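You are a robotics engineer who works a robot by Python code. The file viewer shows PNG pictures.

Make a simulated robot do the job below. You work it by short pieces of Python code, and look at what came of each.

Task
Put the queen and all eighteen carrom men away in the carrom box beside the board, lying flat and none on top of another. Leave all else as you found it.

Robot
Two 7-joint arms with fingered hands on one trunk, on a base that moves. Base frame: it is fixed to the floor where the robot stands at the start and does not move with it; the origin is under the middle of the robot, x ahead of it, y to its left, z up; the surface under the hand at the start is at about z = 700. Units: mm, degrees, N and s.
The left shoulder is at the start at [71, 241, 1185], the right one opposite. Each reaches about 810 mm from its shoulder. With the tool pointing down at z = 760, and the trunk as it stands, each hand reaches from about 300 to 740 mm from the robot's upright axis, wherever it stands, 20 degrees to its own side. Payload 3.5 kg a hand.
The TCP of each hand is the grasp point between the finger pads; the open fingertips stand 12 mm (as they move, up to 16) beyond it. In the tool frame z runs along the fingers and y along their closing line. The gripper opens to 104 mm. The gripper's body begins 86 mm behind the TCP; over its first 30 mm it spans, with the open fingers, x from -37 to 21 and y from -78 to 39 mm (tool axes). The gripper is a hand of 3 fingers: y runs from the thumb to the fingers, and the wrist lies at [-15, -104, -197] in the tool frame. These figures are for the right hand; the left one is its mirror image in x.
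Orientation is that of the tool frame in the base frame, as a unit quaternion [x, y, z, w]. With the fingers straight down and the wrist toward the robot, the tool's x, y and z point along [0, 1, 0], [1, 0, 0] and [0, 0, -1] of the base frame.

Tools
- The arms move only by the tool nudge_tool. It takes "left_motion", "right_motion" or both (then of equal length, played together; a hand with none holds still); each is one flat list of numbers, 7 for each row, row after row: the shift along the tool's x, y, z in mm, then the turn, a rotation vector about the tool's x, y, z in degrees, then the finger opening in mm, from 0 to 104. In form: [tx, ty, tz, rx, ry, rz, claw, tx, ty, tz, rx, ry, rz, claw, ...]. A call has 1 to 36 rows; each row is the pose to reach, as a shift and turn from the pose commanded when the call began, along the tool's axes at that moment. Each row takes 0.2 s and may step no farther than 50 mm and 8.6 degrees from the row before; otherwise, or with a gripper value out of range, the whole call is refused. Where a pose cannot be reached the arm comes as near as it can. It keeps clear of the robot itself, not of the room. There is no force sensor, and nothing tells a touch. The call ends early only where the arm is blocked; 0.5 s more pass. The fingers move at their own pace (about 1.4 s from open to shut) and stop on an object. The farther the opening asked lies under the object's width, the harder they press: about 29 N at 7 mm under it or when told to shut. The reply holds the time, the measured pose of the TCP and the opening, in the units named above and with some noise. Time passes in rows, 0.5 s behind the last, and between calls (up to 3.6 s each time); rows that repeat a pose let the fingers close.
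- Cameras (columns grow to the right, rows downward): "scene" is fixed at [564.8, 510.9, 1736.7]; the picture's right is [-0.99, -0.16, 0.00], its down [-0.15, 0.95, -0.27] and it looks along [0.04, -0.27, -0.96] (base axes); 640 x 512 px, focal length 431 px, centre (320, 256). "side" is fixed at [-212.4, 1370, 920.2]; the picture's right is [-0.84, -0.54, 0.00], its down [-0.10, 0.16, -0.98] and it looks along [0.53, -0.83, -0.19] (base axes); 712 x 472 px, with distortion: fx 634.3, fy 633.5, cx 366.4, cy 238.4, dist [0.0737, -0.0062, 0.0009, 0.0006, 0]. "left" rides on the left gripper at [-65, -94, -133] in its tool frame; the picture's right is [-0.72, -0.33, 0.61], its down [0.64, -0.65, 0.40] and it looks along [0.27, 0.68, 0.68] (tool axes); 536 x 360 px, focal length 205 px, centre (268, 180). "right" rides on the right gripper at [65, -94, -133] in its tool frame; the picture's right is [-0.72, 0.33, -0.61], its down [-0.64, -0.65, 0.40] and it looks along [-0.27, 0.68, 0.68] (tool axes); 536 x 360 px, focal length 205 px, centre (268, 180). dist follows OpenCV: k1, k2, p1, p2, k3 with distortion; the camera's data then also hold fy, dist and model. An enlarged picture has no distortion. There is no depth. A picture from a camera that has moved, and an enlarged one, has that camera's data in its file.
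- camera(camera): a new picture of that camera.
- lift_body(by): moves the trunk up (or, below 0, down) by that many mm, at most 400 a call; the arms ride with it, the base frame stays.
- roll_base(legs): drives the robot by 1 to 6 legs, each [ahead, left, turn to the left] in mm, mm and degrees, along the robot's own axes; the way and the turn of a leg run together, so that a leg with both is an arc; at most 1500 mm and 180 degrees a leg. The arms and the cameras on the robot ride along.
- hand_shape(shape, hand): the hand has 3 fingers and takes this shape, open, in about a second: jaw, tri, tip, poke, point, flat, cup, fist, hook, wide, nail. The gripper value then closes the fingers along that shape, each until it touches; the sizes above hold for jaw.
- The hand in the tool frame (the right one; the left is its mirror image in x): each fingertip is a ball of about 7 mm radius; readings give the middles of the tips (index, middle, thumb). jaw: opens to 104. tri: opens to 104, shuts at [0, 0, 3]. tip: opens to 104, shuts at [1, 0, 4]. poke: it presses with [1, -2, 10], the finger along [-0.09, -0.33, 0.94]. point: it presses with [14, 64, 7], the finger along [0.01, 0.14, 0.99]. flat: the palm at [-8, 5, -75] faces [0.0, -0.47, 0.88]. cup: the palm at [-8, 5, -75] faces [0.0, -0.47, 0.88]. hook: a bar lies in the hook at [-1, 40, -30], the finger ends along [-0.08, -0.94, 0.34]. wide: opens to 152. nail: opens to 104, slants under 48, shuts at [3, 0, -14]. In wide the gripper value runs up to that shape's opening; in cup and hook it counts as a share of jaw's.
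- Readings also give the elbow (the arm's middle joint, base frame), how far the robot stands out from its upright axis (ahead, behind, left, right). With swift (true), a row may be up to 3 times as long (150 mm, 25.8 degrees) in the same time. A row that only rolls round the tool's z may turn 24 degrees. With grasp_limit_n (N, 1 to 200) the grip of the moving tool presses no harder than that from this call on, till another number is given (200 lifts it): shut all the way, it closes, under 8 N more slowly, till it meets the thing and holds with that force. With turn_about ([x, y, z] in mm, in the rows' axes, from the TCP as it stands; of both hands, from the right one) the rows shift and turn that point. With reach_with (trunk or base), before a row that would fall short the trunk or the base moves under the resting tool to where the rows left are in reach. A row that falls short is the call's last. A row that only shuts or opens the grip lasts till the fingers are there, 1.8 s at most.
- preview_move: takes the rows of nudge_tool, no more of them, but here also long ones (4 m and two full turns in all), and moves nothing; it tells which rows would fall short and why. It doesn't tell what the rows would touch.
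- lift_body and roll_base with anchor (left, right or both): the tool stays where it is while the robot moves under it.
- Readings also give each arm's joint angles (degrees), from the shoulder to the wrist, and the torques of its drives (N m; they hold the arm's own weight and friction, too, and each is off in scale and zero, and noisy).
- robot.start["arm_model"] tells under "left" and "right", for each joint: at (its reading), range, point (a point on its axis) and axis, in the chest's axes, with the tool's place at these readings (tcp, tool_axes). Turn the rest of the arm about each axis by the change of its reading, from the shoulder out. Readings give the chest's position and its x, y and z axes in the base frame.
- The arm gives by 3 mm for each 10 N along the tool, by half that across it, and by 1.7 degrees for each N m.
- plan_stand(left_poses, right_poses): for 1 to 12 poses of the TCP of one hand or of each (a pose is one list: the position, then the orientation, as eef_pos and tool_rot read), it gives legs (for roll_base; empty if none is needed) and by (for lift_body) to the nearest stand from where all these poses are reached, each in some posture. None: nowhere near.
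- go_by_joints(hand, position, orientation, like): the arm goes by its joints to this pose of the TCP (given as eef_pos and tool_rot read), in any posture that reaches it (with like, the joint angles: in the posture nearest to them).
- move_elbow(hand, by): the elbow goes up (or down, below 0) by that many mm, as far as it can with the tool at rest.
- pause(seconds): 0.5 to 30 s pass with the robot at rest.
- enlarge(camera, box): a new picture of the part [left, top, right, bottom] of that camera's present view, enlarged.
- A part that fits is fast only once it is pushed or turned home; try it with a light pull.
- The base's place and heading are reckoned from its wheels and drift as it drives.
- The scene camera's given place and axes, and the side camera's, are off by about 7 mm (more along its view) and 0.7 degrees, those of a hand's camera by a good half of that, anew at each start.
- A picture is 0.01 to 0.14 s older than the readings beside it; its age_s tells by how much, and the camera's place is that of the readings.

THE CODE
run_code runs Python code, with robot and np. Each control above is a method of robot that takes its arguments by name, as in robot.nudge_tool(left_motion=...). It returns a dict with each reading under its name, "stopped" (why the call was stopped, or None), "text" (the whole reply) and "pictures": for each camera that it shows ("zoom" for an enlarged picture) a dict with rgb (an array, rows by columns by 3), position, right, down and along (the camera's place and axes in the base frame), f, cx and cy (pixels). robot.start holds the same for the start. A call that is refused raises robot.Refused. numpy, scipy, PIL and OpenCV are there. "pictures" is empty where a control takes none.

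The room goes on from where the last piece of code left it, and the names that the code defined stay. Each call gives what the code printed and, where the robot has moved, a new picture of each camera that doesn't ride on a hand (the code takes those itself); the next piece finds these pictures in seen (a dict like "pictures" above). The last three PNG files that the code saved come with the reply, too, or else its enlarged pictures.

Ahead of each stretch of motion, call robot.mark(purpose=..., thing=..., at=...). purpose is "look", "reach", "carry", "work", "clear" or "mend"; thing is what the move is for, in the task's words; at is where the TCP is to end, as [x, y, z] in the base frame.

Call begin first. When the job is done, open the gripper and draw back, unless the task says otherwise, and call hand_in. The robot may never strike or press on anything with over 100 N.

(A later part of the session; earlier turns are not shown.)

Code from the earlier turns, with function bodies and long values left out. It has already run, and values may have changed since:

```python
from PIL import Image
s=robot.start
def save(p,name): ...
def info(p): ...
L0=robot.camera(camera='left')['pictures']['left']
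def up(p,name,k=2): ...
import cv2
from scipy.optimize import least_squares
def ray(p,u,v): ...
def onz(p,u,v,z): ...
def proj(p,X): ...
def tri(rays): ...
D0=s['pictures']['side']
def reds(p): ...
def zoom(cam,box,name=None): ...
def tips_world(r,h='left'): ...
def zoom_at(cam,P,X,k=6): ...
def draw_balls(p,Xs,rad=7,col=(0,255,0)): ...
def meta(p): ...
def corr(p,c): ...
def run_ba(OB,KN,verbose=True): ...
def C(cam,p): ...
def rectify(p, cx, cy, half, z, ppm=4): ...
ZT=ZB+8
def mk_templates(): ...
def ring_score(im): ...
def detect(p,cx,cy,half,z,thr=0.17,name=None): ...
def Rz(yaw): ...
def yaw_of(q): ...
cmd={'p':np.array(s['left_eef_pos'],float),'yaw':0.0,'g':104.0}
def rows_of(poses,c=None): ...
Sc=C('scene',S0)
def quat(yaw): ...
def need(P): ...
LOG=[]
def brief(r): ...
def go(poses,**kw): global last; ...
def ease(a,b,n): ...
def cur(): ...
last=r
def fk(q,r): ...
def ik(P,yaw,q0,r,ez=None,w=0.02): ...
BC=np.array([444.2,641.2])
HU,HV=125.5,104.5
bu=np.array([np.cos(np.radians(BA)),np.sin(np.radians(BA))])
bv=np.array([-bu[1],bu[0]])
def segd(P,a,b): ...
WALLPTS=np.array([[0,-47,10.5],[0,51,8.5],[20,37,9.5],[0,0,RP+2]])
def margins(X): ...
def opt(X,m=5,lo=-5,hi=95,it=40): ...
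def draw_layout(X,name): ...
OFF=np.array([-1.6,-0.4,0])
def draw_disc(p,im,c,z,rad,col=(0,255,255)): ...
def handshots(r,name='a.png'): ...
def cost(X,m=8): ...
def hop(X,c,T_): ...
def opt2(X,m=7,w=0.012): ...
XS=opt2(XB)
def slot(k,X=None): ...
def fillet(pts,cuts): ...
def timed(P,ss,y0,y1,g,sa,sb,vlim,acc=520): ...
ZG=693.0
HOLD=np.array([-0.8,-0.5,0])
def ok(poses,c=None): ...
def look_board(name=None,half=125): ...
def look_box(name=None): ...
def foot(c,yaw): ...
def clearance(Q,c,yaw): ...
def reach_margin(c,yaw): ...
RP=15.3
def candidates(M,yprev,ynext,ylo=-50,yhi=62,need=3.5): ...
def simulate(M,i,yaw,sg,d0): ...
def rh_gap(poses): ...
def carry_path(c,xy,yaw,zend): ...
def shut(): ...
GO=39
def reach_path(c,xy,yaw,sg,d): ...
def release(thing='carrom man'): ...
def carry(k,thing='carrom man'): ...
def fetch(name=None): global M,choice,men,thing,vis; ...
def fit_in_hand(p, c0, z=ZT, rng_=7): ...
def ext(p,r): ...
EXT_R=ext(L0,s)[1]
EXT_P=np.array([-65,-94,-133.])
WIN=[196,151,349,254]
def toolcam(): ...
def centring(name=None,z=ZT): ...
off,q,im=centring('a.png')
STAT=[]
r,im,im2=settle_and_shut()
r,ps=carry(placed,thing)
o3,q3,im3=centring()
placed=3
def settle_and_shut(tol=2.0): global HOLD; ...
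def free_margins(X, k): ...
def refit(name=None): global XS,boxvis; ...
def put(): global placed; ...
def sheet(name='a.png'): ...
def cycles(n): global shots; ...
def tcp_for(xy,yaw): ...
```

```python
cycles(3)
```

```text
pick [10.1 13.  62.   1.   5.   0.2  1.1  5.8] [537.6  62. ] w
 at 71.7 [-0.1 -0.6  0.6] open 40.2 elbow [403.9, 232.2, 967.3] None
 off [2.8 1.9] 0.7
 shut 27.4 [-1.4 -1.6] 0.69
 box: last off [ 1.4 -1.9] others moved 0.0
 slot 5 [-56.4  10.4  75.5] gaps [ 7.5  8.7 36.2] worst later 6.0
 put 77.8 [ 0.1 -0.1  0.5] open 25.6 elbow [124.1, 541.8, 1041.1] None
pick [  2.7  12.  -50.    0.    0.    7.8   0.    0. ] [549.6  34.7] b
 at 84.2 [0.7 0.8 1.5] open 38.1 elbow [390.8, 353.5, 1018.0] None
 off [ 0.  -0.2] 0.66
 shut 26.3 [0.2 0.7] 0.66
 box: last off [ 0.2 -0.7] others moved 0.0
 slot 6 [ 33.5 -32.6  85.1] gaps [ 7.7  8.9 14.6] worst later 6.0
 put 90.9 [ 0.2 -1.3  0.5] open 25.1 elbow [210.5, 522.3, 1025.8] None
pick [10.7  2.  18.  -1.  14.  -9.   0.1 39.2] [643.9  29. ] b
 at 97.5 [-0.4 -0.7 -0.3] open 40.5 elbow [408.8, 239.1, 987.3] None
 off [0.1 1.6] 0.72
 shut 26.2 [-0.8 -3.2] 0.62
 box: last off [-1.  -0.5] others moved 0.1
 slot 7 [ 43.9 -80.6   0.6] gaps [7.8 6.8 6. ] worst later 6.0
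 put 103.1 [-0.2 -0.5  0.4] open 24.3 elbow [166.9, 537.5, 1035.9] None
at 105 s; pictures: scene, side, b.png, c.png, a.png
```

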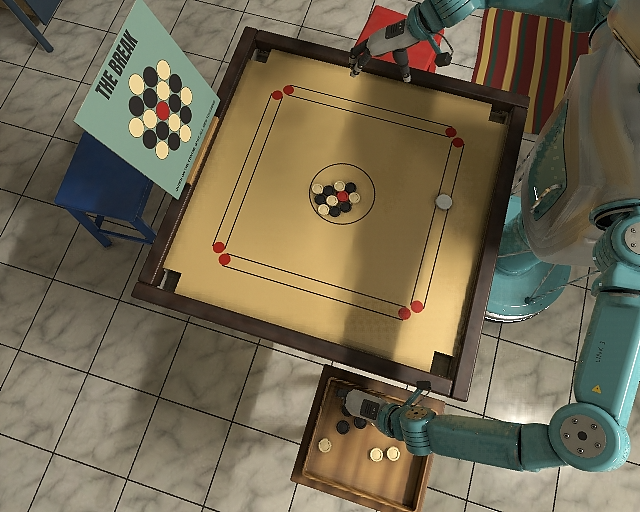

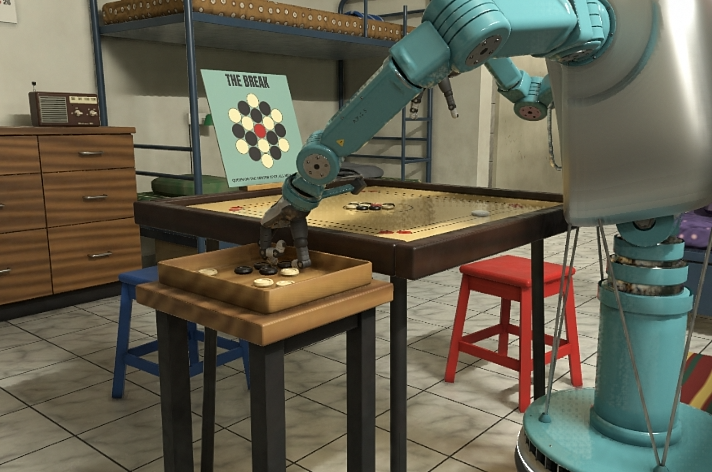

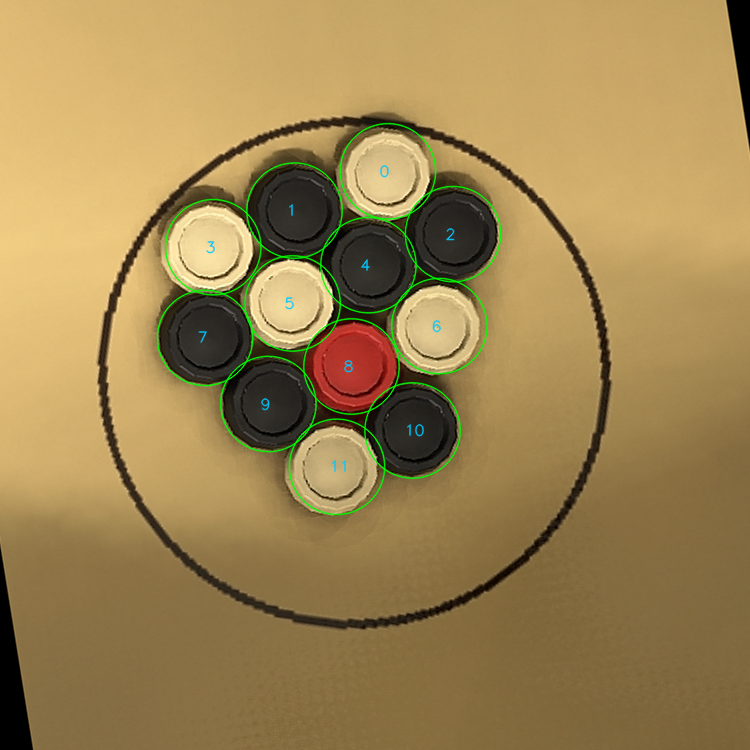

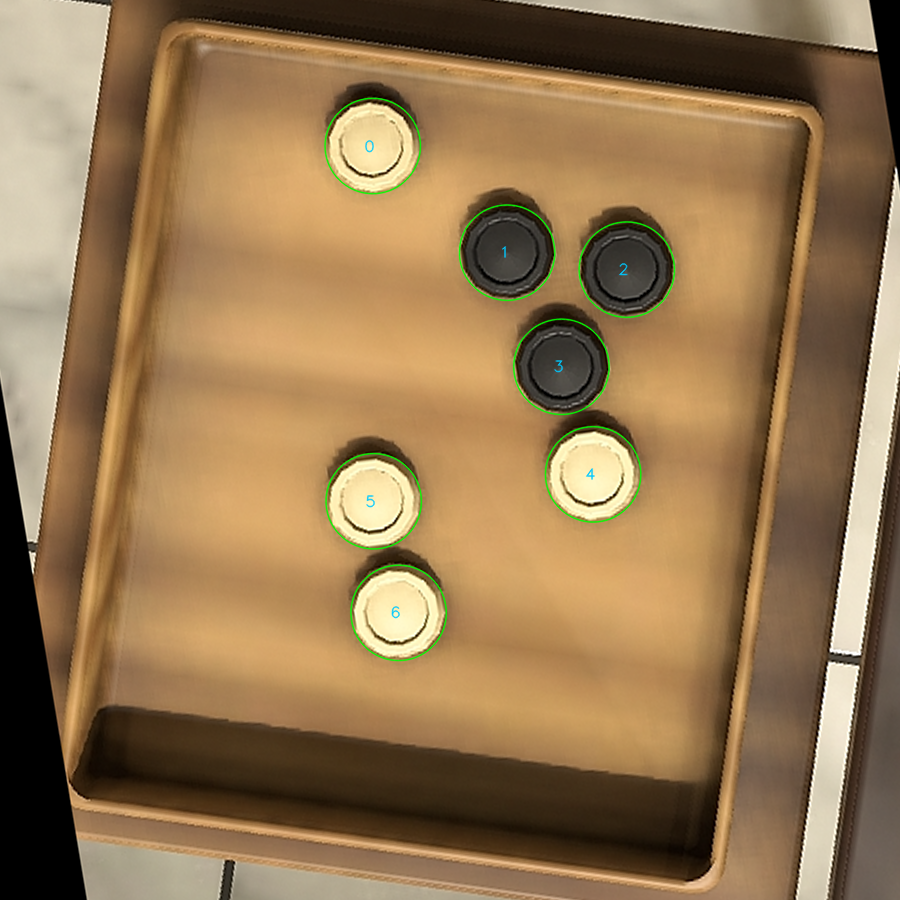

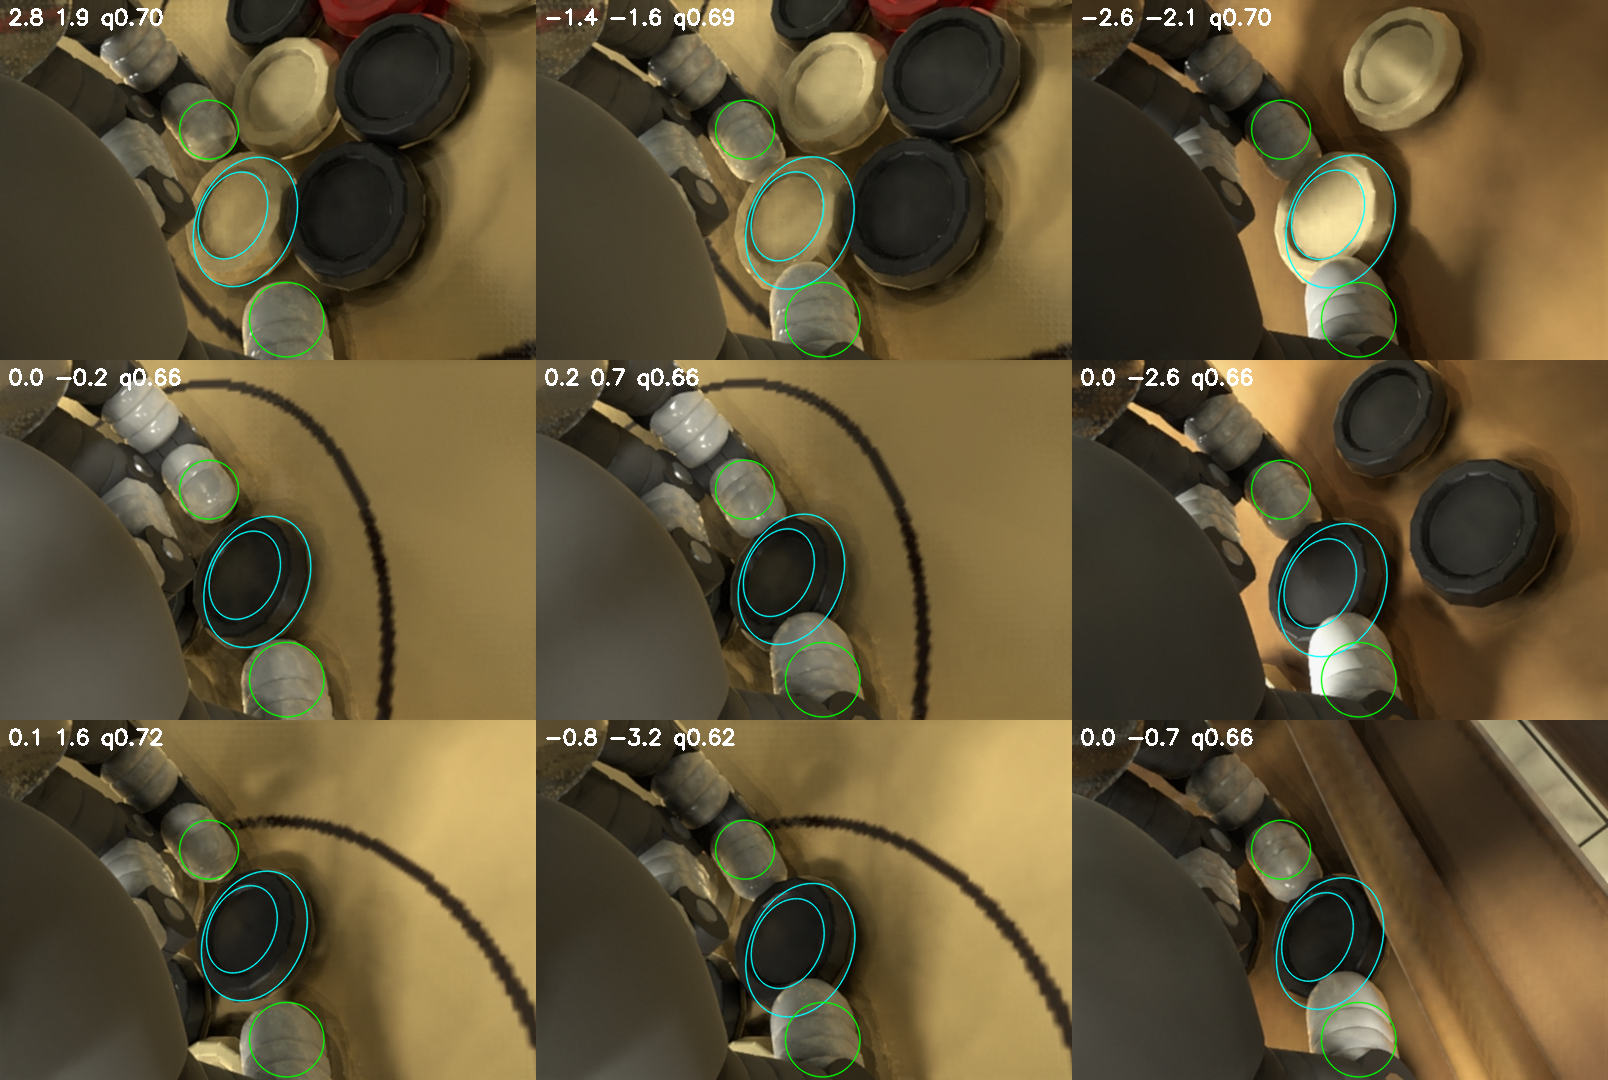

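```python
def settle_and_shut(tol=2.4):
    global HOLD
    off,q,im=centring(); STAT.append((choice[2],choice[3],*off,q)); print(' off',off,round(q,2))
    shots.append(im)
    assert q>0.3 and abs(off[0])<6.5 and abs(off[1])<5,'check centring'
    if abs(off[0]+0.1)>tol or abs(off[1])>4:
        d=Rz(cmd['yaw'])[:2,:2]@np.array([off[0]*0.6,off[1]*0.4]); p=cmd['p'][:2]+d
        r=go([(*p,693.3,cmd['yaw'],GO),(*p,693.3,cmd['yaw'],0)],grasp_limit_n=5)
    else: r=shut()
    o2,q2,im2=centring(); print(' shut',r['left_opening'],o2,round(q2,2)); shots.append(im2)
    assert 21<r['left_opening']<31 and abs(o2[0])<4,'check grip'
    HOLD=np.array([OFF[0]+o2[0]+0.1,-1.5,0])
    return r
cycles(4)
```

```text
pick [ 7.6  0.  50.  -1.   3.5  0.9  0.6  5. ] [663.1  60.3] w
 at 109.0 [ 0.1 -1.6  1.4] open 38.4 elbow [397.6, 187.4, 970.9] None
 off [-1.   1.2] 0.85
 shut 25.7 [-1.6 -0.5] 0.66
 box: last off [ 0.7 -0.8] others moved 0.0
 slot 8 [-7.4 59.7 12.2] gaps [8.4 8.7 8. ] worst later 6.9
 put 115.4 [ 2.5 -0.9  1.8] open 24.6 elbow [182.5, 527.0, 1003.0] None
pick [ 11.6   5.   18.   -1.   17.  -12.4   0.   65.7] [607.9  41. ] w
 at 122.8 [-0.2 -2.5 -0.8] open 40.2 elbow [386.9, 275.4, 933.0] None
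 off [2.8 0.4] 0.72
 shut 26.8 [ 1.2 -2.1] 0.7
 box: last off [ 0.6 -1.5] others moved 0.1
 slot 9 [-29.7 -78.6  -2.4] gaps [10.7  8.1  8. ] worst later 6.8
 put 128.6 [ 0.5 -1.2  2.1] open 24.1 elbow [113.9, 542.0, 1051.5] None
pick [ 6.5  4.  14.   1.   8.  -3.1  0.  10.9] [603.5 126.6] b
 at 134.5 [ 0.5 -1.5  0.3] open 40.0 elbow [360.2, 356.9, 934.3] None
 off [1.6 0.3] 0.77
 shut 26.7 [-0.2 -1.4] 0.61
 box: last off [-0.6 -2.5] others moved 0.1
 slot 10 [100.6 -32.   87.2] gaps [7.1 7.6 7. ] worst later 6.8
 put 139.8 [1.3 0.  1. ] open 24.0 elbow [247.4, 495.5, 968.9] None
pick [  8.5   6.  -18.   -1.    5.   -0.9   0.6   5. ] [571.   55.5] b
 at 145.9 [ 0.  -1.3  1.3] open 41.1 elbow [360.2, 353.4, 931.6] None
 off [-0.7  0.2] 0.72
 shut 27.6 [-0.5 -2.6] 0.63
 box: last off [-0.2  0.2] others moved 0.1
 slot 11 [59.9 48.7 39.4] gaps [7.6 7.6 7.3] worst later 6.8
 put 151.8 [-0.7 -0.2  3.8] open 24.1 elbow [203.9, 525.5, 998.6] None
Traceback (most recent call last):
  File "code34", line 15, in <module>
    cycles(4)
    ~~~~~~^^^
  File "code32", line 51, in cycles
    settle_and_shut(); refit('c.png'); put()
                                       ~~~^^
  File "code32", line 39, in put
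    assert r['stopped'] is None and 21<r['left_opening']<31 and abs(e).max()<3.5,'check set-down'
           ^^^^^^^^^^^^^^^^^^^^^^^^^^^^^^^^^^^^^^^^^^^^^^^^^^^^^^^^^^^^^^^^^^^^^
AssertionError: check set-down
at 152 s; pictures: scene, side, b.png, c.png, a.png
```

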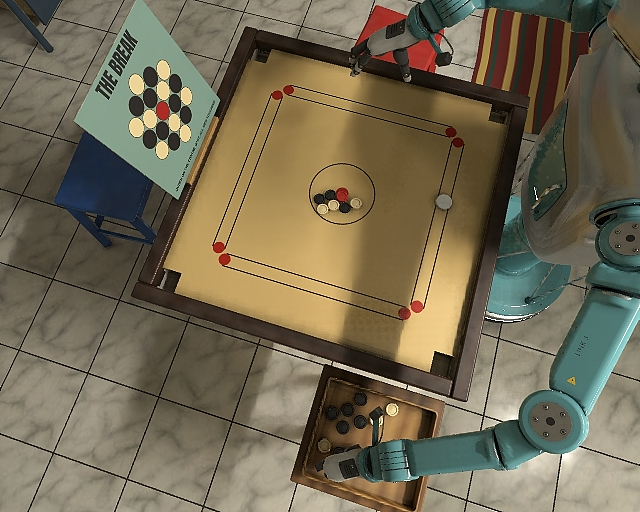

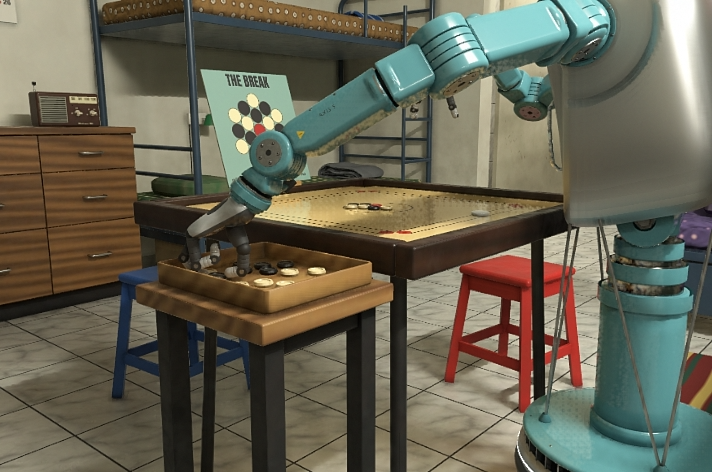

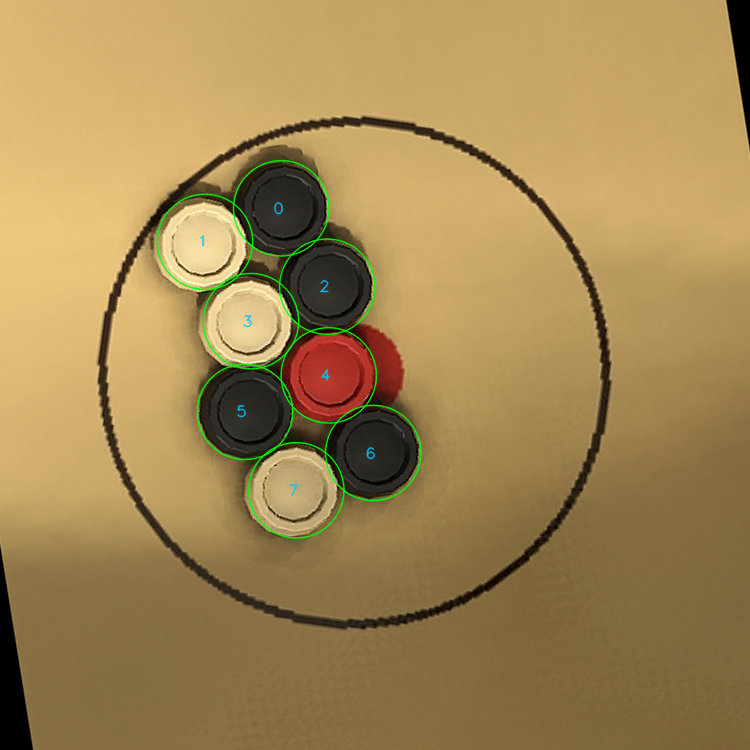

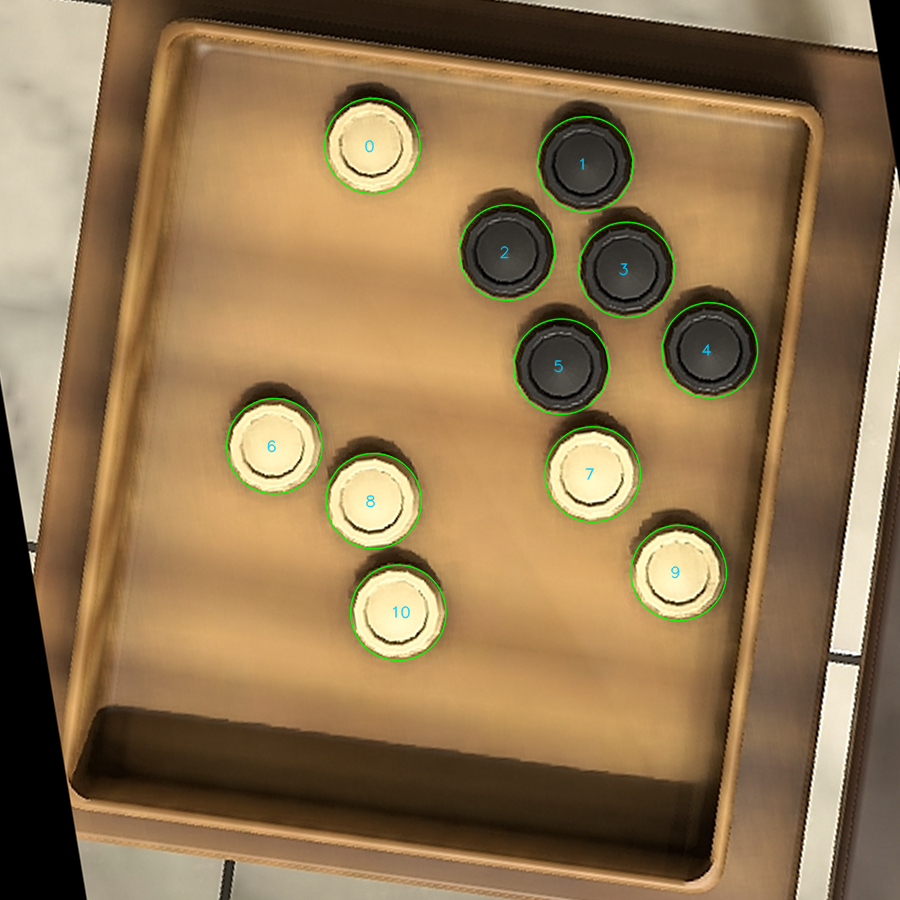

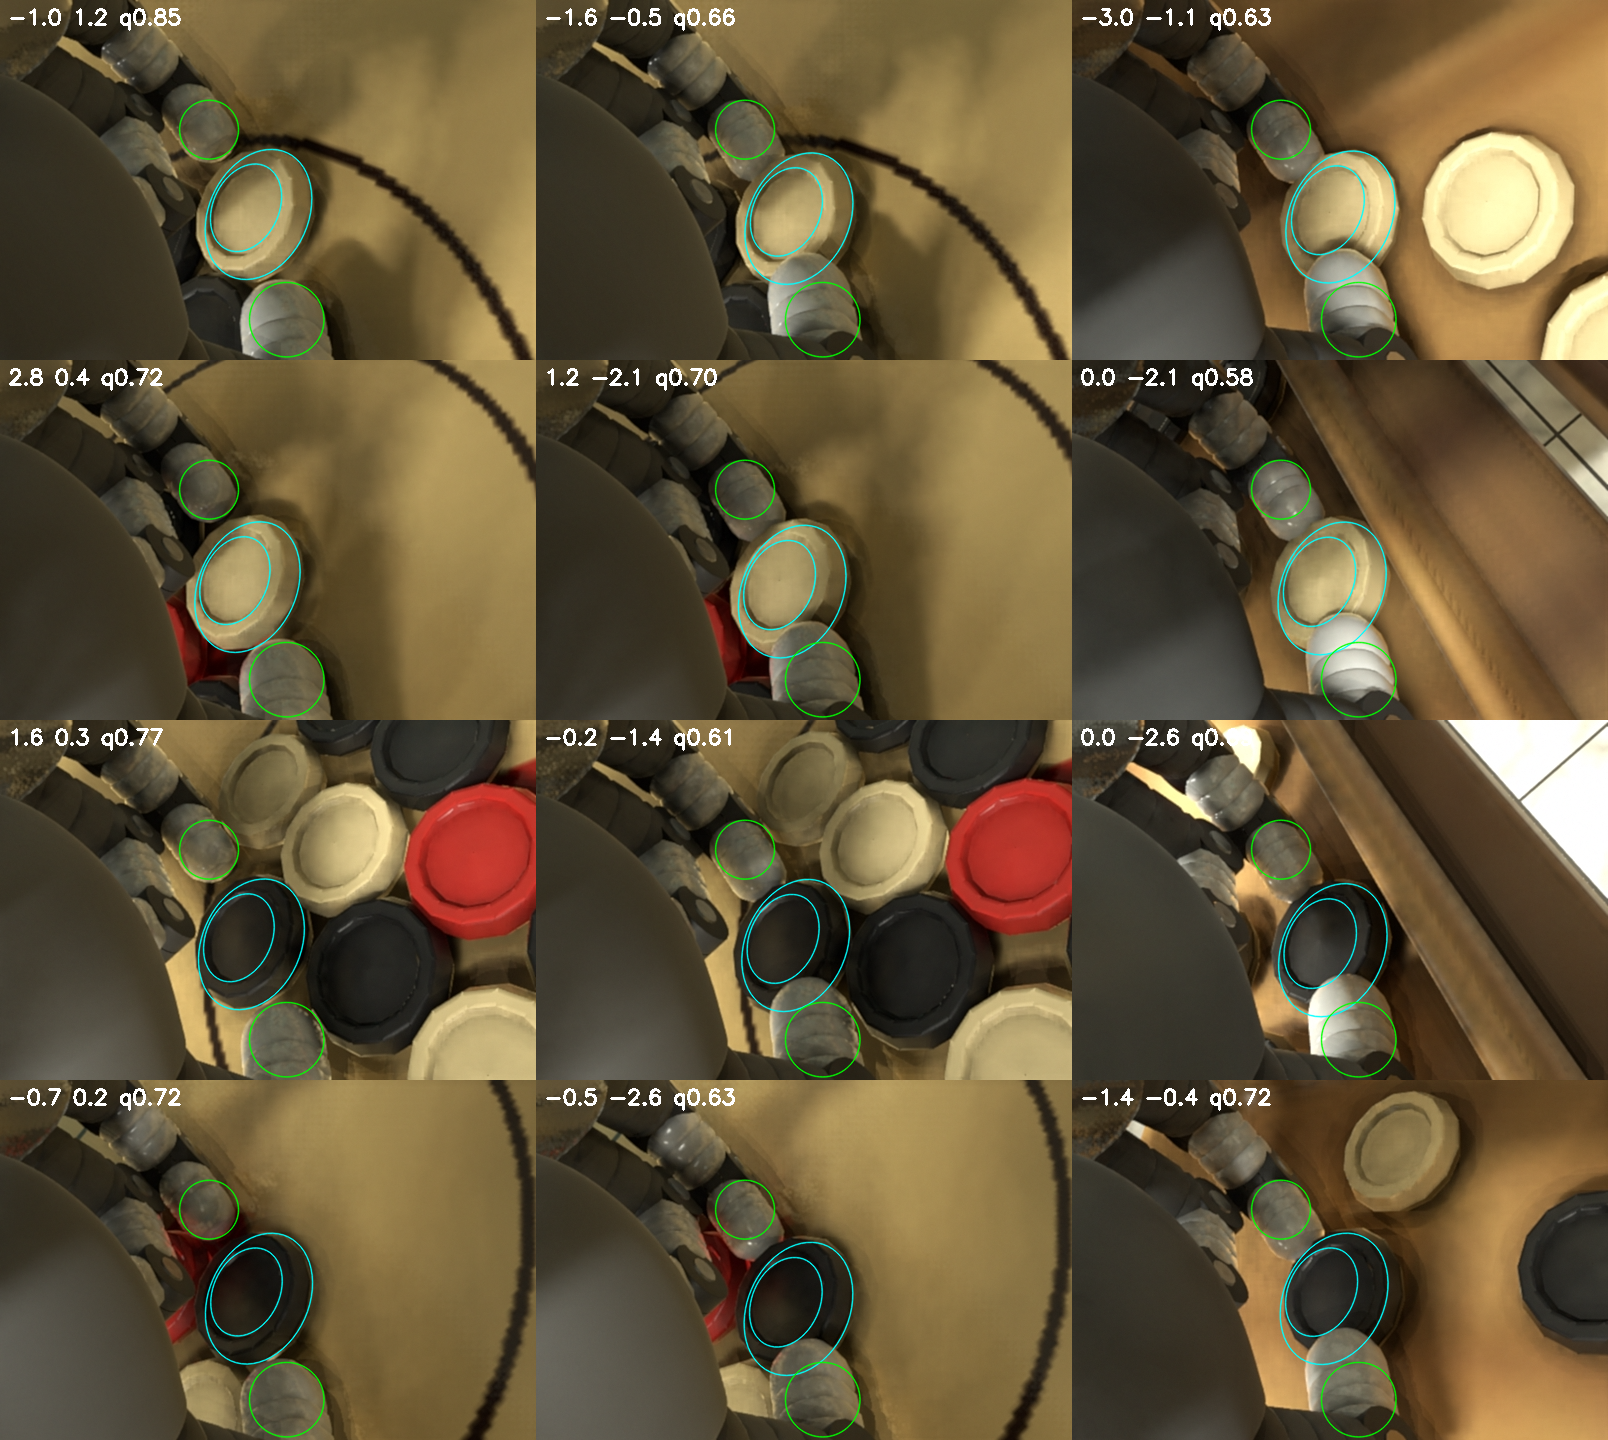

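```python
r=last; print(r['text'])
T=tips_world(r); mid=(T[0]+T[2])/2
g1=zoom_at('side',C('side',D0),mid,8); save(g1,'a.png')
g2=zoom('left',[150,90,420,290]); Image.fromarray(cv2.resize(np.asarray(g2['rgb']),None,fx=2,fy=2)).save('b.png')
g3=zoom_at('scene',Sc,mid,6); save(g3,'c.png')
```

```text
time: 151.8
left_eef_pos: [509.7, 683.6, 662.3]
left_tool_rot: [0.487, 0.874, -0.001, 0.0]
left_opening: 24.1
left_shape: nail
left_fingertips: [[-2.5, 19.0, -14.0], [8.5, -1.8, -57.3], [-3.1, -21.5, -16.7]]
left_joint angles: [67.5, 74.5, -84.7, 55.3, 86.7, -22.8, 20.3]
left_joint torques: [5.19, 6.34, 3.69, -1.14, -0.05, 0.15, -0.07]
left_elbow: [203.9, 525.5, 998.6]
right_eef_pos: [549.7, -136.6, 921.6]
right_tool_rot: [0.707, 0.707, 0.0, 0.0]
right_opening: 103.5
right_shape: jaw
right_fingertips: [[5.5, 57.8, 3.2], [-11.8, 59.3, 4.1], [0.0, -59.4, 2.0]]
right_joint angles: [79.7, 29.2, -47.6, 118.0, 42.6, -110.8, 58.6]
right_joint torques: [11.96, -0.58, 5.01, 0.63, -0.55, 0.44, 0.12]
right_elbow: [369.7, -369.5, 962.0]
left joints allow a turn about the tool's z of: [0.0, 0.0]
trunk travel left (down, up): [-162.0, 592.0]
robot x, y, heading: [2.1, -0.5, -0.3]
stands out: [626.0, 240.0, 725.0, 443.0]
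chest position: [95.0, -0.5, 1068.3]
chest axes: [[0.9647, 0.0003, -0.2633], [-0.0001, 1.0, 0.0008], [0.2633, -0.0007, 0.9647]]
at 152 s; pictures: a.png, b.png, c.png
```

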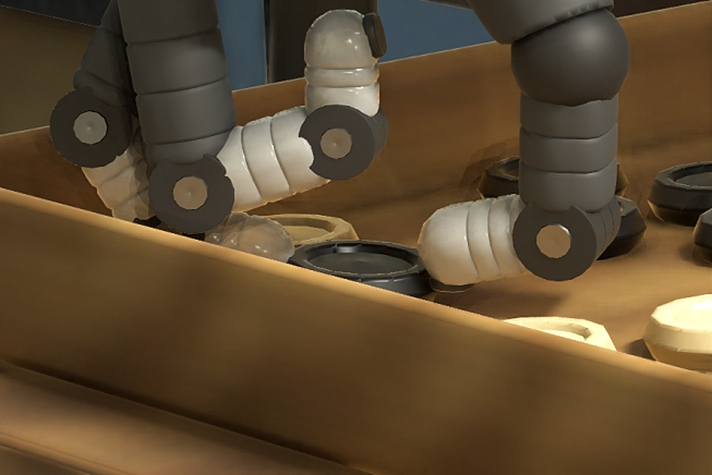

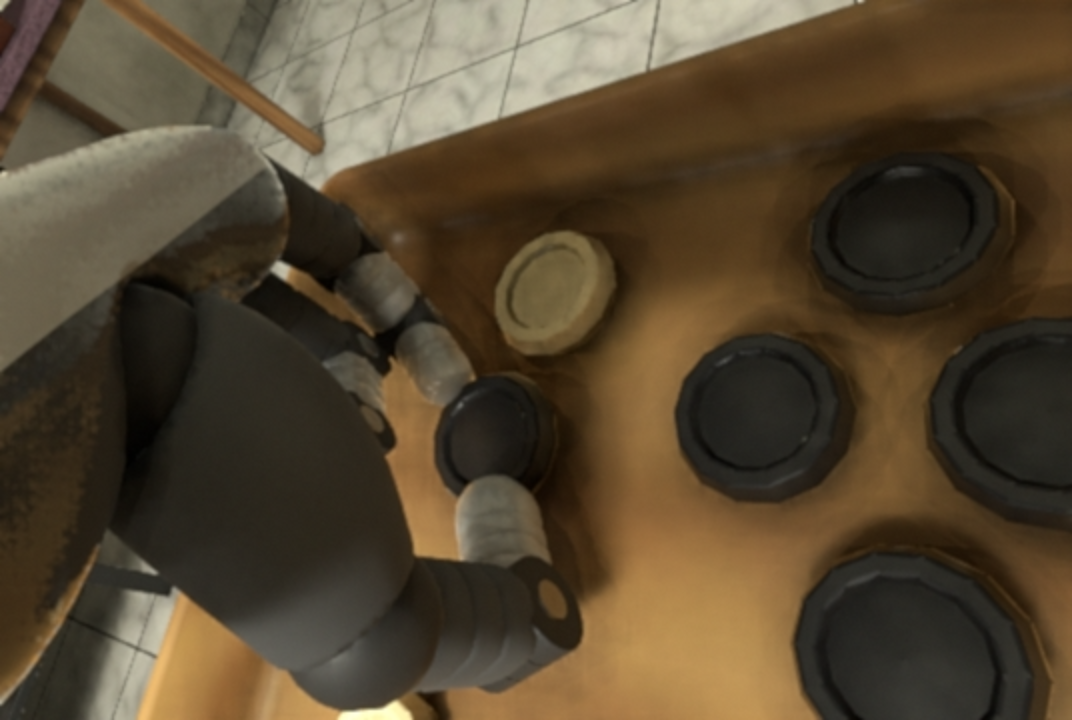

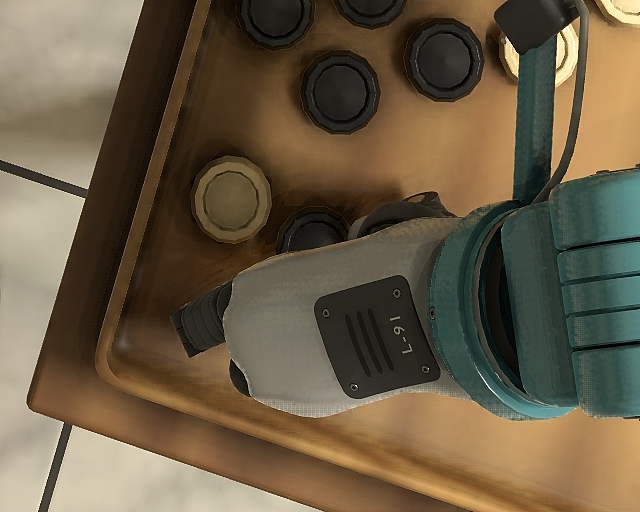

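```python
r=release(thing); placed+=1; brief(r)
for ps,r_ in LOG[1:]:
    t=np.array(r_['left_fingertips']); kind='shut' if (ps[-1][4]==0 and len(ps)<3) else ('open' if len(ps)==1 else ('put' if ps[-1][2]<670 else 'reach'))
    print(kind.ljust(5),r_['time'],'z',round(ps[-1][2],1),r_['left_eef_pos'][2],'op',r_['left_opening'],'idx',t[0],'th',t[2],'tq',np.array(r_['left_joint torques'][:6]),'q',np.round(r_['left_tool_rot'][2:],3).tolist())
```

```text
t 153.1 stop None pos [510.4, 684.4, 659.0] yaw 31.7 open 41.0 tips [[-1.6, 28.2, -13.8], [9.1, -3.8, -48.1], [-2.2, -26.9, -15.7]] elbow [204.4, 522.1, 996.8] chest [95.6, 0.7, 1066.8]
reach 8.3 z 693 693.5 op 41.6 idx [ -0.9  27.5 -14. ] th [ -2.3 -29.4 -14.8] tq [11.1 -0.3  4.5  3.3 -0.6  0.2] q [0.0, 0.0]
shut  9.8 z 693 693.5 op 25.5 idx [ -2.5  18.7 -14.1] th [ -1.2 -21.6 -14.9] tq [11.5  0.2  4.7  3.6 -0.6  0.1] q [0.0, 0.0]
reach 11.0 z 735 735.7 op 24.9 idx [ -3.2  20.  -13.3] th [ -1.5 -20.8 -14.8] tq [12.3 -0.1  4.9  3.2 -0.6  0.1] q [0.001, 0.0]
put   14.9 z 657.5 658.9 op 24.3 idx [ -2.7  19.1 -14.1] th [ -1.6 -22.  -14.1] tq [ 5.1 11.8  5.3 -0.5 -0.1 -0. ] q [0.001, -0.003]
open  16.4 z 657.5 658.7 op 44.5 idx [ -1.7  30.3 -13.7] th [ -1.1 -29.1 -14.9] tq [ 4.7 11.8  5.4 -0.5 -0.2  0. ] q [0.001, -0.003]
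reach 21.3 z 693.0 693.8 op 40.5 idx [ -1.1  26.7 -13.8] th [ -0.9 -27.8 -14.5] tq [13.5 -1.7  4.9  2.9 -0.6  0. ] q [0.0, 0.002]
shut  22.8 z 693.0 693.7 op 25.3 idx [ -3.   19.  -13.5] th [ -1.9 -21.5 -15.1] tq [13.  -1.6  4.4  2.8 -0.5  0.1] q [0.001, 0.002]
put   27.8 z 657.8 659.1 op 24.4 idx [ -3.   19.  -13.5] th [ -1.9 -21.5 -15.1] tq [ 9.5  8.2  4.3  1.1 -0.4 -0.1] q [0.002, -0.001]
open  29.3 z 657.8 658.7 op 43.4 idx [ -0.7  29.  -14.2] th [ -1.4 -27.9 -14.6] tq [ 9.9  8.9  4.5  1.  -0.4  0.1] q [0.002, -0.001]
reach 34.6 z 693.0 693.5 op 40.2 idx [ -1.   26.5 -13.9] th [ -0.4 -27.4 -14.8] tq [12.1  0.4  5.7  3.  -0.4  0.3] q [-0.002, -0.001]
shut  35.9 z 693.3 692.6 op 26.5 idx [ -2.8  19.6 -14.5] th [ -1.5 -23.9 -14.7] tq [12.3 -0.5  6.   2.9 -0.3  0.5] q [-0.002, -0.002]
put   40.8 z 658.5 659.2 op 24.3 idx [ -2.4  18.6 -14.4] th [ -2.4 -20.9 -14.8] tq [ 4.4 12.9  5.2 -1.1 -0.1  0.2] q [-0.001, 0.0]
open  42.1 z 658.5 659.3 op 38.6 idx [ -0.9  26.2 -14.5] th [ -1.4 -26.6 -14.6] tq [ 5.  12.7  5.4 -1.3 -0.1  0.3] q [-0.001, 0.0]
reach 47.1 z 693.0 694.1 op 38.6 idx [ -0.9  26.2 -14.5] th [ -1.4 -26.6 -14.6] tq [12.4 -1.   5.4  2.9 -0.6  0.2] q [0.002, -0.001]
shut  48.5 z 693.0 693.9 op 25.9 idx [ -3.3  18.4 -14.1] th [ -1.7 -21.9 -15.5] tq [12.9 -0.8  5.6  3.1 -0.5  0.3] q [0.002, -0.001]
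put   53.4 z 658.5 659.0 op 24.3 idx [ -2.6  18.7 -13.1] th [ -3.  -20.3 -14.7] tq [ 8.7  9.2  5.2  0.7 -0.5  0. ] q [0.001, 0.003]
open  54.9 z 658.5 659.2 op 41.7 idx [ -1.1  28.  -13.8] th [ -1.9 -28.5 -15.6] tq [ 9.3  9.4  5.6  1.1 -0.6 -0.1] q [0.001, 0.003]
reach 59.8 z 693.0 694.3 op 40.2 idx [ -1.3  25.8 -13.8] th [ -2.6 -26.8 -15.2] tq [11.2 -0.3  4.8  2.7 -0.5  0. ] q [0.001, 0.0]
shut  61.5 z 693.0 694.1 op 26.9 idx [ -2.1  19.4 -13.5] th [ -2.  -21.8 -15.8] tq [11.9 -0.5  5.4  2.9 -0.7 -0. ] q [0.001, -0.001]
put   66.0 z 658.5 659.1 op 25.5 idx [ -2.1  20.1 -13.9] th [ -1.6 -21.6 -15.2] tq [ 6.3 10.5  6.2  0.4 -0.3  0.3] q [0.0, 0.0]
open  67.3 z 658.5 659.1 op 41.0 idx [ -0.4  28.4 -13.8] th [ -2.2 -28.3 -14.7] tq [ 6.5 11.3  6.  -0.  -0.2  0.3] q [0.0, 0.0]
reach 71.7 z 693.0 693.6 op 40.2 idx [ -0.9  26.9 -14.2] th [ -1.3 -28.2 -15. ] tq [12.9 -0.1  5.4  1.  -0.4 -0.5] q [0.0, 0.0]
shut  72.9 z 693.3 694.3 op 27.4 idx [ -2.   19.  -13.9] th [ -1.6 -22.7 -15.7] tq [13.5 -1.   5.7  0.6 -0.5 -0.5] q [-0.001, 0.0]
put   77.8 z 658.5 659.0 op 25.6 idx [ -2.   19.  -13.9] th [ -2.4 -22.1 -14.8] tq [ 4.3  2.3  5.4 -0.9 -0.5 -0.1] q [-0.001, 0.002]
open  79.1 z 658.5 658.9 op 38.2 idx [ -0.7  25.8 -14.5] th [ -1.9 -27.1 -15.1] tq [ 4.4  2.5  5.5 -0.8 -0.5 -0.1] q [-0.001, 0.002]
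reach 84.2 z 693.0 694.5 op 38.1 idx [ -0.7  25.8 -14.5] th [ -1.9 -27.1 -15.1] tq [13.3  0.3  6.6  0.5 -0.3  0.4] q [0.001, 0.0]
shut  85.5 z 693.0 694.4 op 26.3 idx [ -2.6  20.2 -14.2] th [ -2.7 -21.7 -14.7] tq [13.7  0.5  6.7  0.5 -0.2  0.4] q [0.0, -0.001]
put   90.9 z 658.5 659.0 op 25.1 idx [ -1.7  19.  -13.6] th [ -2.7 -21.7 -14.7] tq [ 7.5  3.   5.2 -0.7 -0.5 -0.1] q [0.0, -0.001]
open  92.2 z 658.5 658.9 op 39.2 idx [ -0.7  27.  -14.5] th [ -0.4 -27.2 -15.9] tq [ 7.8  2.9  5.5 -1.  -0.5 -0.1] q [0.0, -0.002]
reach 97.5 z 693.0 692.7 op 40.5 idx [ -1.3  25.6 -14.2] th [ -0.8 -28.1 -15.8] tq [14.8 -0.6  5.7  0.3 -0.6 -0.1] q [0.0, 0.001]
shut  98.6 z 693.0 692.7 op 26.2 idx [ -2.9  18.5 -14.8] th [ -1.7 -23.1 -14.4] tq [14.8 -0.3  5.6  0.  -0.6 -0. ] q [0.0, 0.0]
put   103.1 z 658.5 658.9 op 24.3 idx [ -1.7  19.1 -14. ] th [ -1.8 -20.7 -15.1] tq [ 6.5  3.8  5.5 -0.9 -0.   0.4] q [0.001, 0.0]
open  104.6 z 658.5 659.0 op 38.2 idx [ -1.4  26.9 -13.1] th [ -1.  -27.3 -15.3] tq [ 6.6  4.1  5.5 -0.7  0.1  0.4] q [0.002, -0.001]
reach 109.0 z 693.0 694.4 op 38.4 idx [ -1.4  26.9 -13.1] th [ -1.  -27.3 -15.3] tq [15.  -1.2  4.2  0.1 -0.6 -0. ] q [0.002, 0.001]
shut  110.3 z 693.0 694.4 op 25.7 idx [ -2.2  18.8 -13.9] th [ -2.6 -20.5 -14.4] tq [15.4 -1.1  4.2  0.1 -0.6 -0.2] q [0.001, 0.0]
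put   115.4 z 658.5 660.3 op 24.6 idx [ -2.8  18.5 -13.2] th [ -2.5 -20.6 -16.1] tq [ 4.4  7.5  3.  -2.3 -0.   0.3] q [0.001, 0.0]
open  116.9 z 658.5 659.1 op 42.0 idx [ -1.1  27.4 -14.6] th [ -1.3 -26.4 -15.6] tq [ 6.5  8.5  4.  -2.5  0.3  0.1] q [0.001, -0.001]
reach 122.8 z 693.0 692.2 op 40.2 idx [ -1.8  25.9 -13.9] th [ -1.3 -26.4 -15.6] tq [13.3 -0.3  5.7  2.  -0.5 -0.1] q [0.0, 0.003]
shut  124.1 z 693.3 692.9 op 26.8 idx [ -2.3  18.5 -14.2] th [ -2.2 -23.  -14.7] tq [13.4 -1.1  5.8  1.6 -0.6  0. ] q [0.0, 0.001]
put   128.6 z 658.5 660.6 op 24.1 idx [ -3.2  19.6 -13. ] th [ -2.  -20.6 -15.6] tq [ 3.9  4.8  4.9 -0.5  0.1  0.2] q [0.0, -0.003]
open  130.1 z 658.5 660.5 op 42.6 idx [ -0.7  28.5 -14. ] th [ -1.1 -28.3 -15. ] tq [ 3.8  4.8  5.3 -0.8  0.1  0.2] q [0.0, -0.003]
reach 134.5 z 693.0 693.3 op 40.0 idx [ -1.2  27.2 -14.1] th [ -1.1 -28.3 -15. ] tq [12.9  0.8  6.2  2.1 -0.7  0.1] q [0.0, -0.001]
shut  135.6 z 693.0 693.4 op 26.7 idx [ -2.9  18.3 -14.9] th [ -2.2 -23.5 -16. ] tq [13.1  0.9  6.3  1.8 -0.7  0.1] q [0.0, -0.001]
put   139.8 z 658.5 659.5 op 24.0 idx [ -2.   18.6 -13.7] th [ -2.5 -21.2 -14.1] tq [ 8.8  5.9  5.   0.4 -0.3 -0. ] q [0.0, 0.001]
open  141.3 z 658.5 658.7 op 41.5 idx [ -1.5  27.6 -13.4] th [ -1.9 -27.3 -15.2] tq [10.3  6.6  5.5  0.1 -0.6 -0.1] q [0.0, 0.001]
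reach 145.9 z 693.0 694.3 op 41.1 idx [ -1.5  27.6 -13.4] th [ -2.5 -27.  -14. ] tq [12.7  0.2  6.4  2.  -0.6  0.3] q [-0.002, 0.0]
shut  147.0 z 693.0 694.7 op 27.6 idx [ -1.6  18.9 -14.2] th [ -1.5 -23.1 -14.9] tq [12.6  0.7  6.4  2.  -0.5  0.3] q [-0.002, 0.0]
put   151.8 z 658.5 662.3 op 24.1 idx [ -2.5  19.  -14. ] th [ -3.1 -21.5 -16.7] tq [ 5.2  6.3  3.7 -1.1 -0.1  0.1] q [-0.001, 0.0]
open  153.1 z 658.5 659.0 op 41.0 idx [ -1.6  28.2 -13.8] th [ -2.2 -26.9 -15.7] tq [ 7.6  8.8  4.9 -1.4 -0.1  0.4] q [-0.001, -0.001]
at 153 s; pictures: scene, side
```

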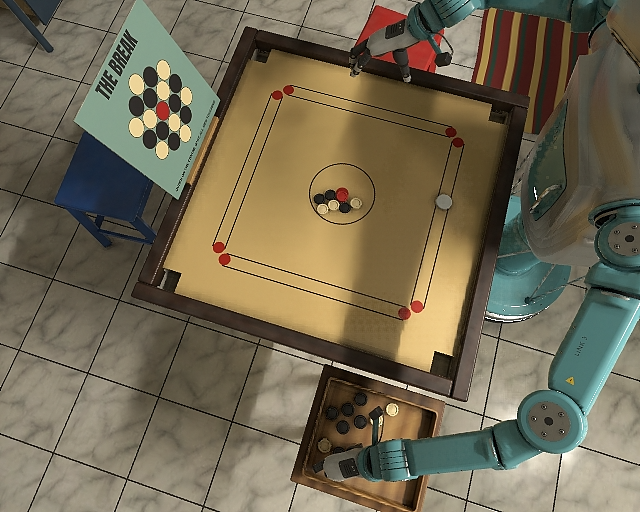

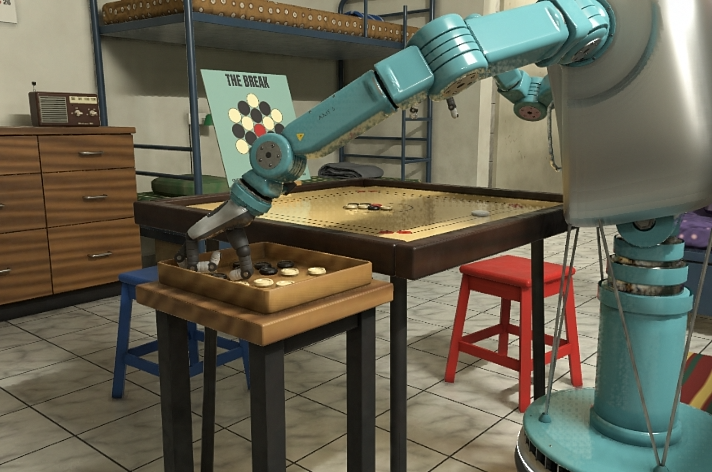

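```python
ZG=691.6; ZF=658.8
def settle_and_shut(tol=2.4):
    global HOLD
    off,q,im=centring(); STAT.append((choice[2],choice[3],*off,q)); z=last['left_eef_pos'][2]; print(' off',off,round(q,2),'z',z)
    shots.append(im)
    assert q>0.3 and abs(off[0])<6.5 and abs(off[1])<5,'check centring'
    lat=abs(off[0]+0.1)>tol or abs(off[1])>4
    if lat or z>693.9:
        d=Rz(cmd['yaw'])[:2,:2]@np.array([off[0]*0.7,off[1]*0.4])*(1 if lat else 0); p=cmd['p'][:2]+d; zz_=ZG-(0.8 if z>693.9 else 0)
        r=go([(*p,zz_,cmd['yaw'],GO),(*p,zz_,cmd['yaw'],0)],grasp_limit_n=5)
    else: r=shut()
    o2,q2,im2=centring(); print(' shut',r['left_opening'],o2,round(q2,2),'z',r['left_eef_pos'][2]); shots.append(im2)
    assert 21<r['left_opening']<31 and abs(o2[0])<4,'check grip'
    HOLD=np.array([OFF[0]+o2[0]+0.1,-1.5,0])
    return r
def cycles(n):
    global shots
    shots=[]
    try:
        for _ in range(n):
            r=fetch('b.png'); assert r['stopped'] is None and r['left_eef_pos'][2]<695.2,'check height'
            settle_and_shut(); refit('c.png'); put()
    finally: sheet()
cycles(3)
```

```text
pick [  8.1   6.  -50.   -1.    6.5  -1.9   0.    5.1] [559.5  82.1] w
 at 157.9 [-0.  -1.1  1.6] open 38.6 elbow [350.2, 396.2, 950.3] None
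 off [ 1.4 -3. ] 0.59 z 693.2
 shut 29.7 [ 2.1 -0.9] 0.54 z 693.3
 box: last off [ 0.7 -2.2] others moved 0.1
 slot 12 [-62.2  47.8  42.7] gaps [8.  7.5 7.4] worst later 6.8
 put 163.7 [-2.5 -1.7  1.7] open 25.7 elbow [123.1, 543.0, 1051.7] None
pick [ 0.8  5.  54.   0.   0.   4.9  0.   0. ] [585.1 100.7] b
 at 169.6 [-0.4 -0.9  1.1] open 39.7 elbow [385.0, 275.2, 931.6] None
 off [-1.2  0.5] 0.79 z 692.7
 shut 27.6 [-1.4 -2.1] 0.63 z 692.5
 box: last off [-0.9 -0.7] others moved 0.1
 slot 13 [-67.2 -63.2  30.2] gaps [10.5  7.4  7.1] worst later 6.7
 put 175.4 [-0.5 -1.5  0.9] open 25.2 elbow [82.8, 544.5, 1067.8] None
pick [  6.9   4.  -50.   -1.    3.5   0.8   0.    3. ] [597.4  71.4] r
 at 181.1 [ 1.3 -0.8  2. ] open 38.3 elbow [366.9, 370.3, 949.0] None
 off [ 0.5 -1.4] 0.62 z 693.6
 shut 29.8 [1.  0.7] 0.54 z 693.1
 box: last off [-0.7 -1.7] others moved 0.0
 slot 14 [-97.5  31.1  77.7] gaps [7.3 7.  6.8] worst later 6.8
 put 187.3 [-0.3 -0.5  1.6] open 25.8 elbow [113.6, 543.3, 1059.4] None
at 189 s; pictures: scene, side, b.png, c.png, a.png
```

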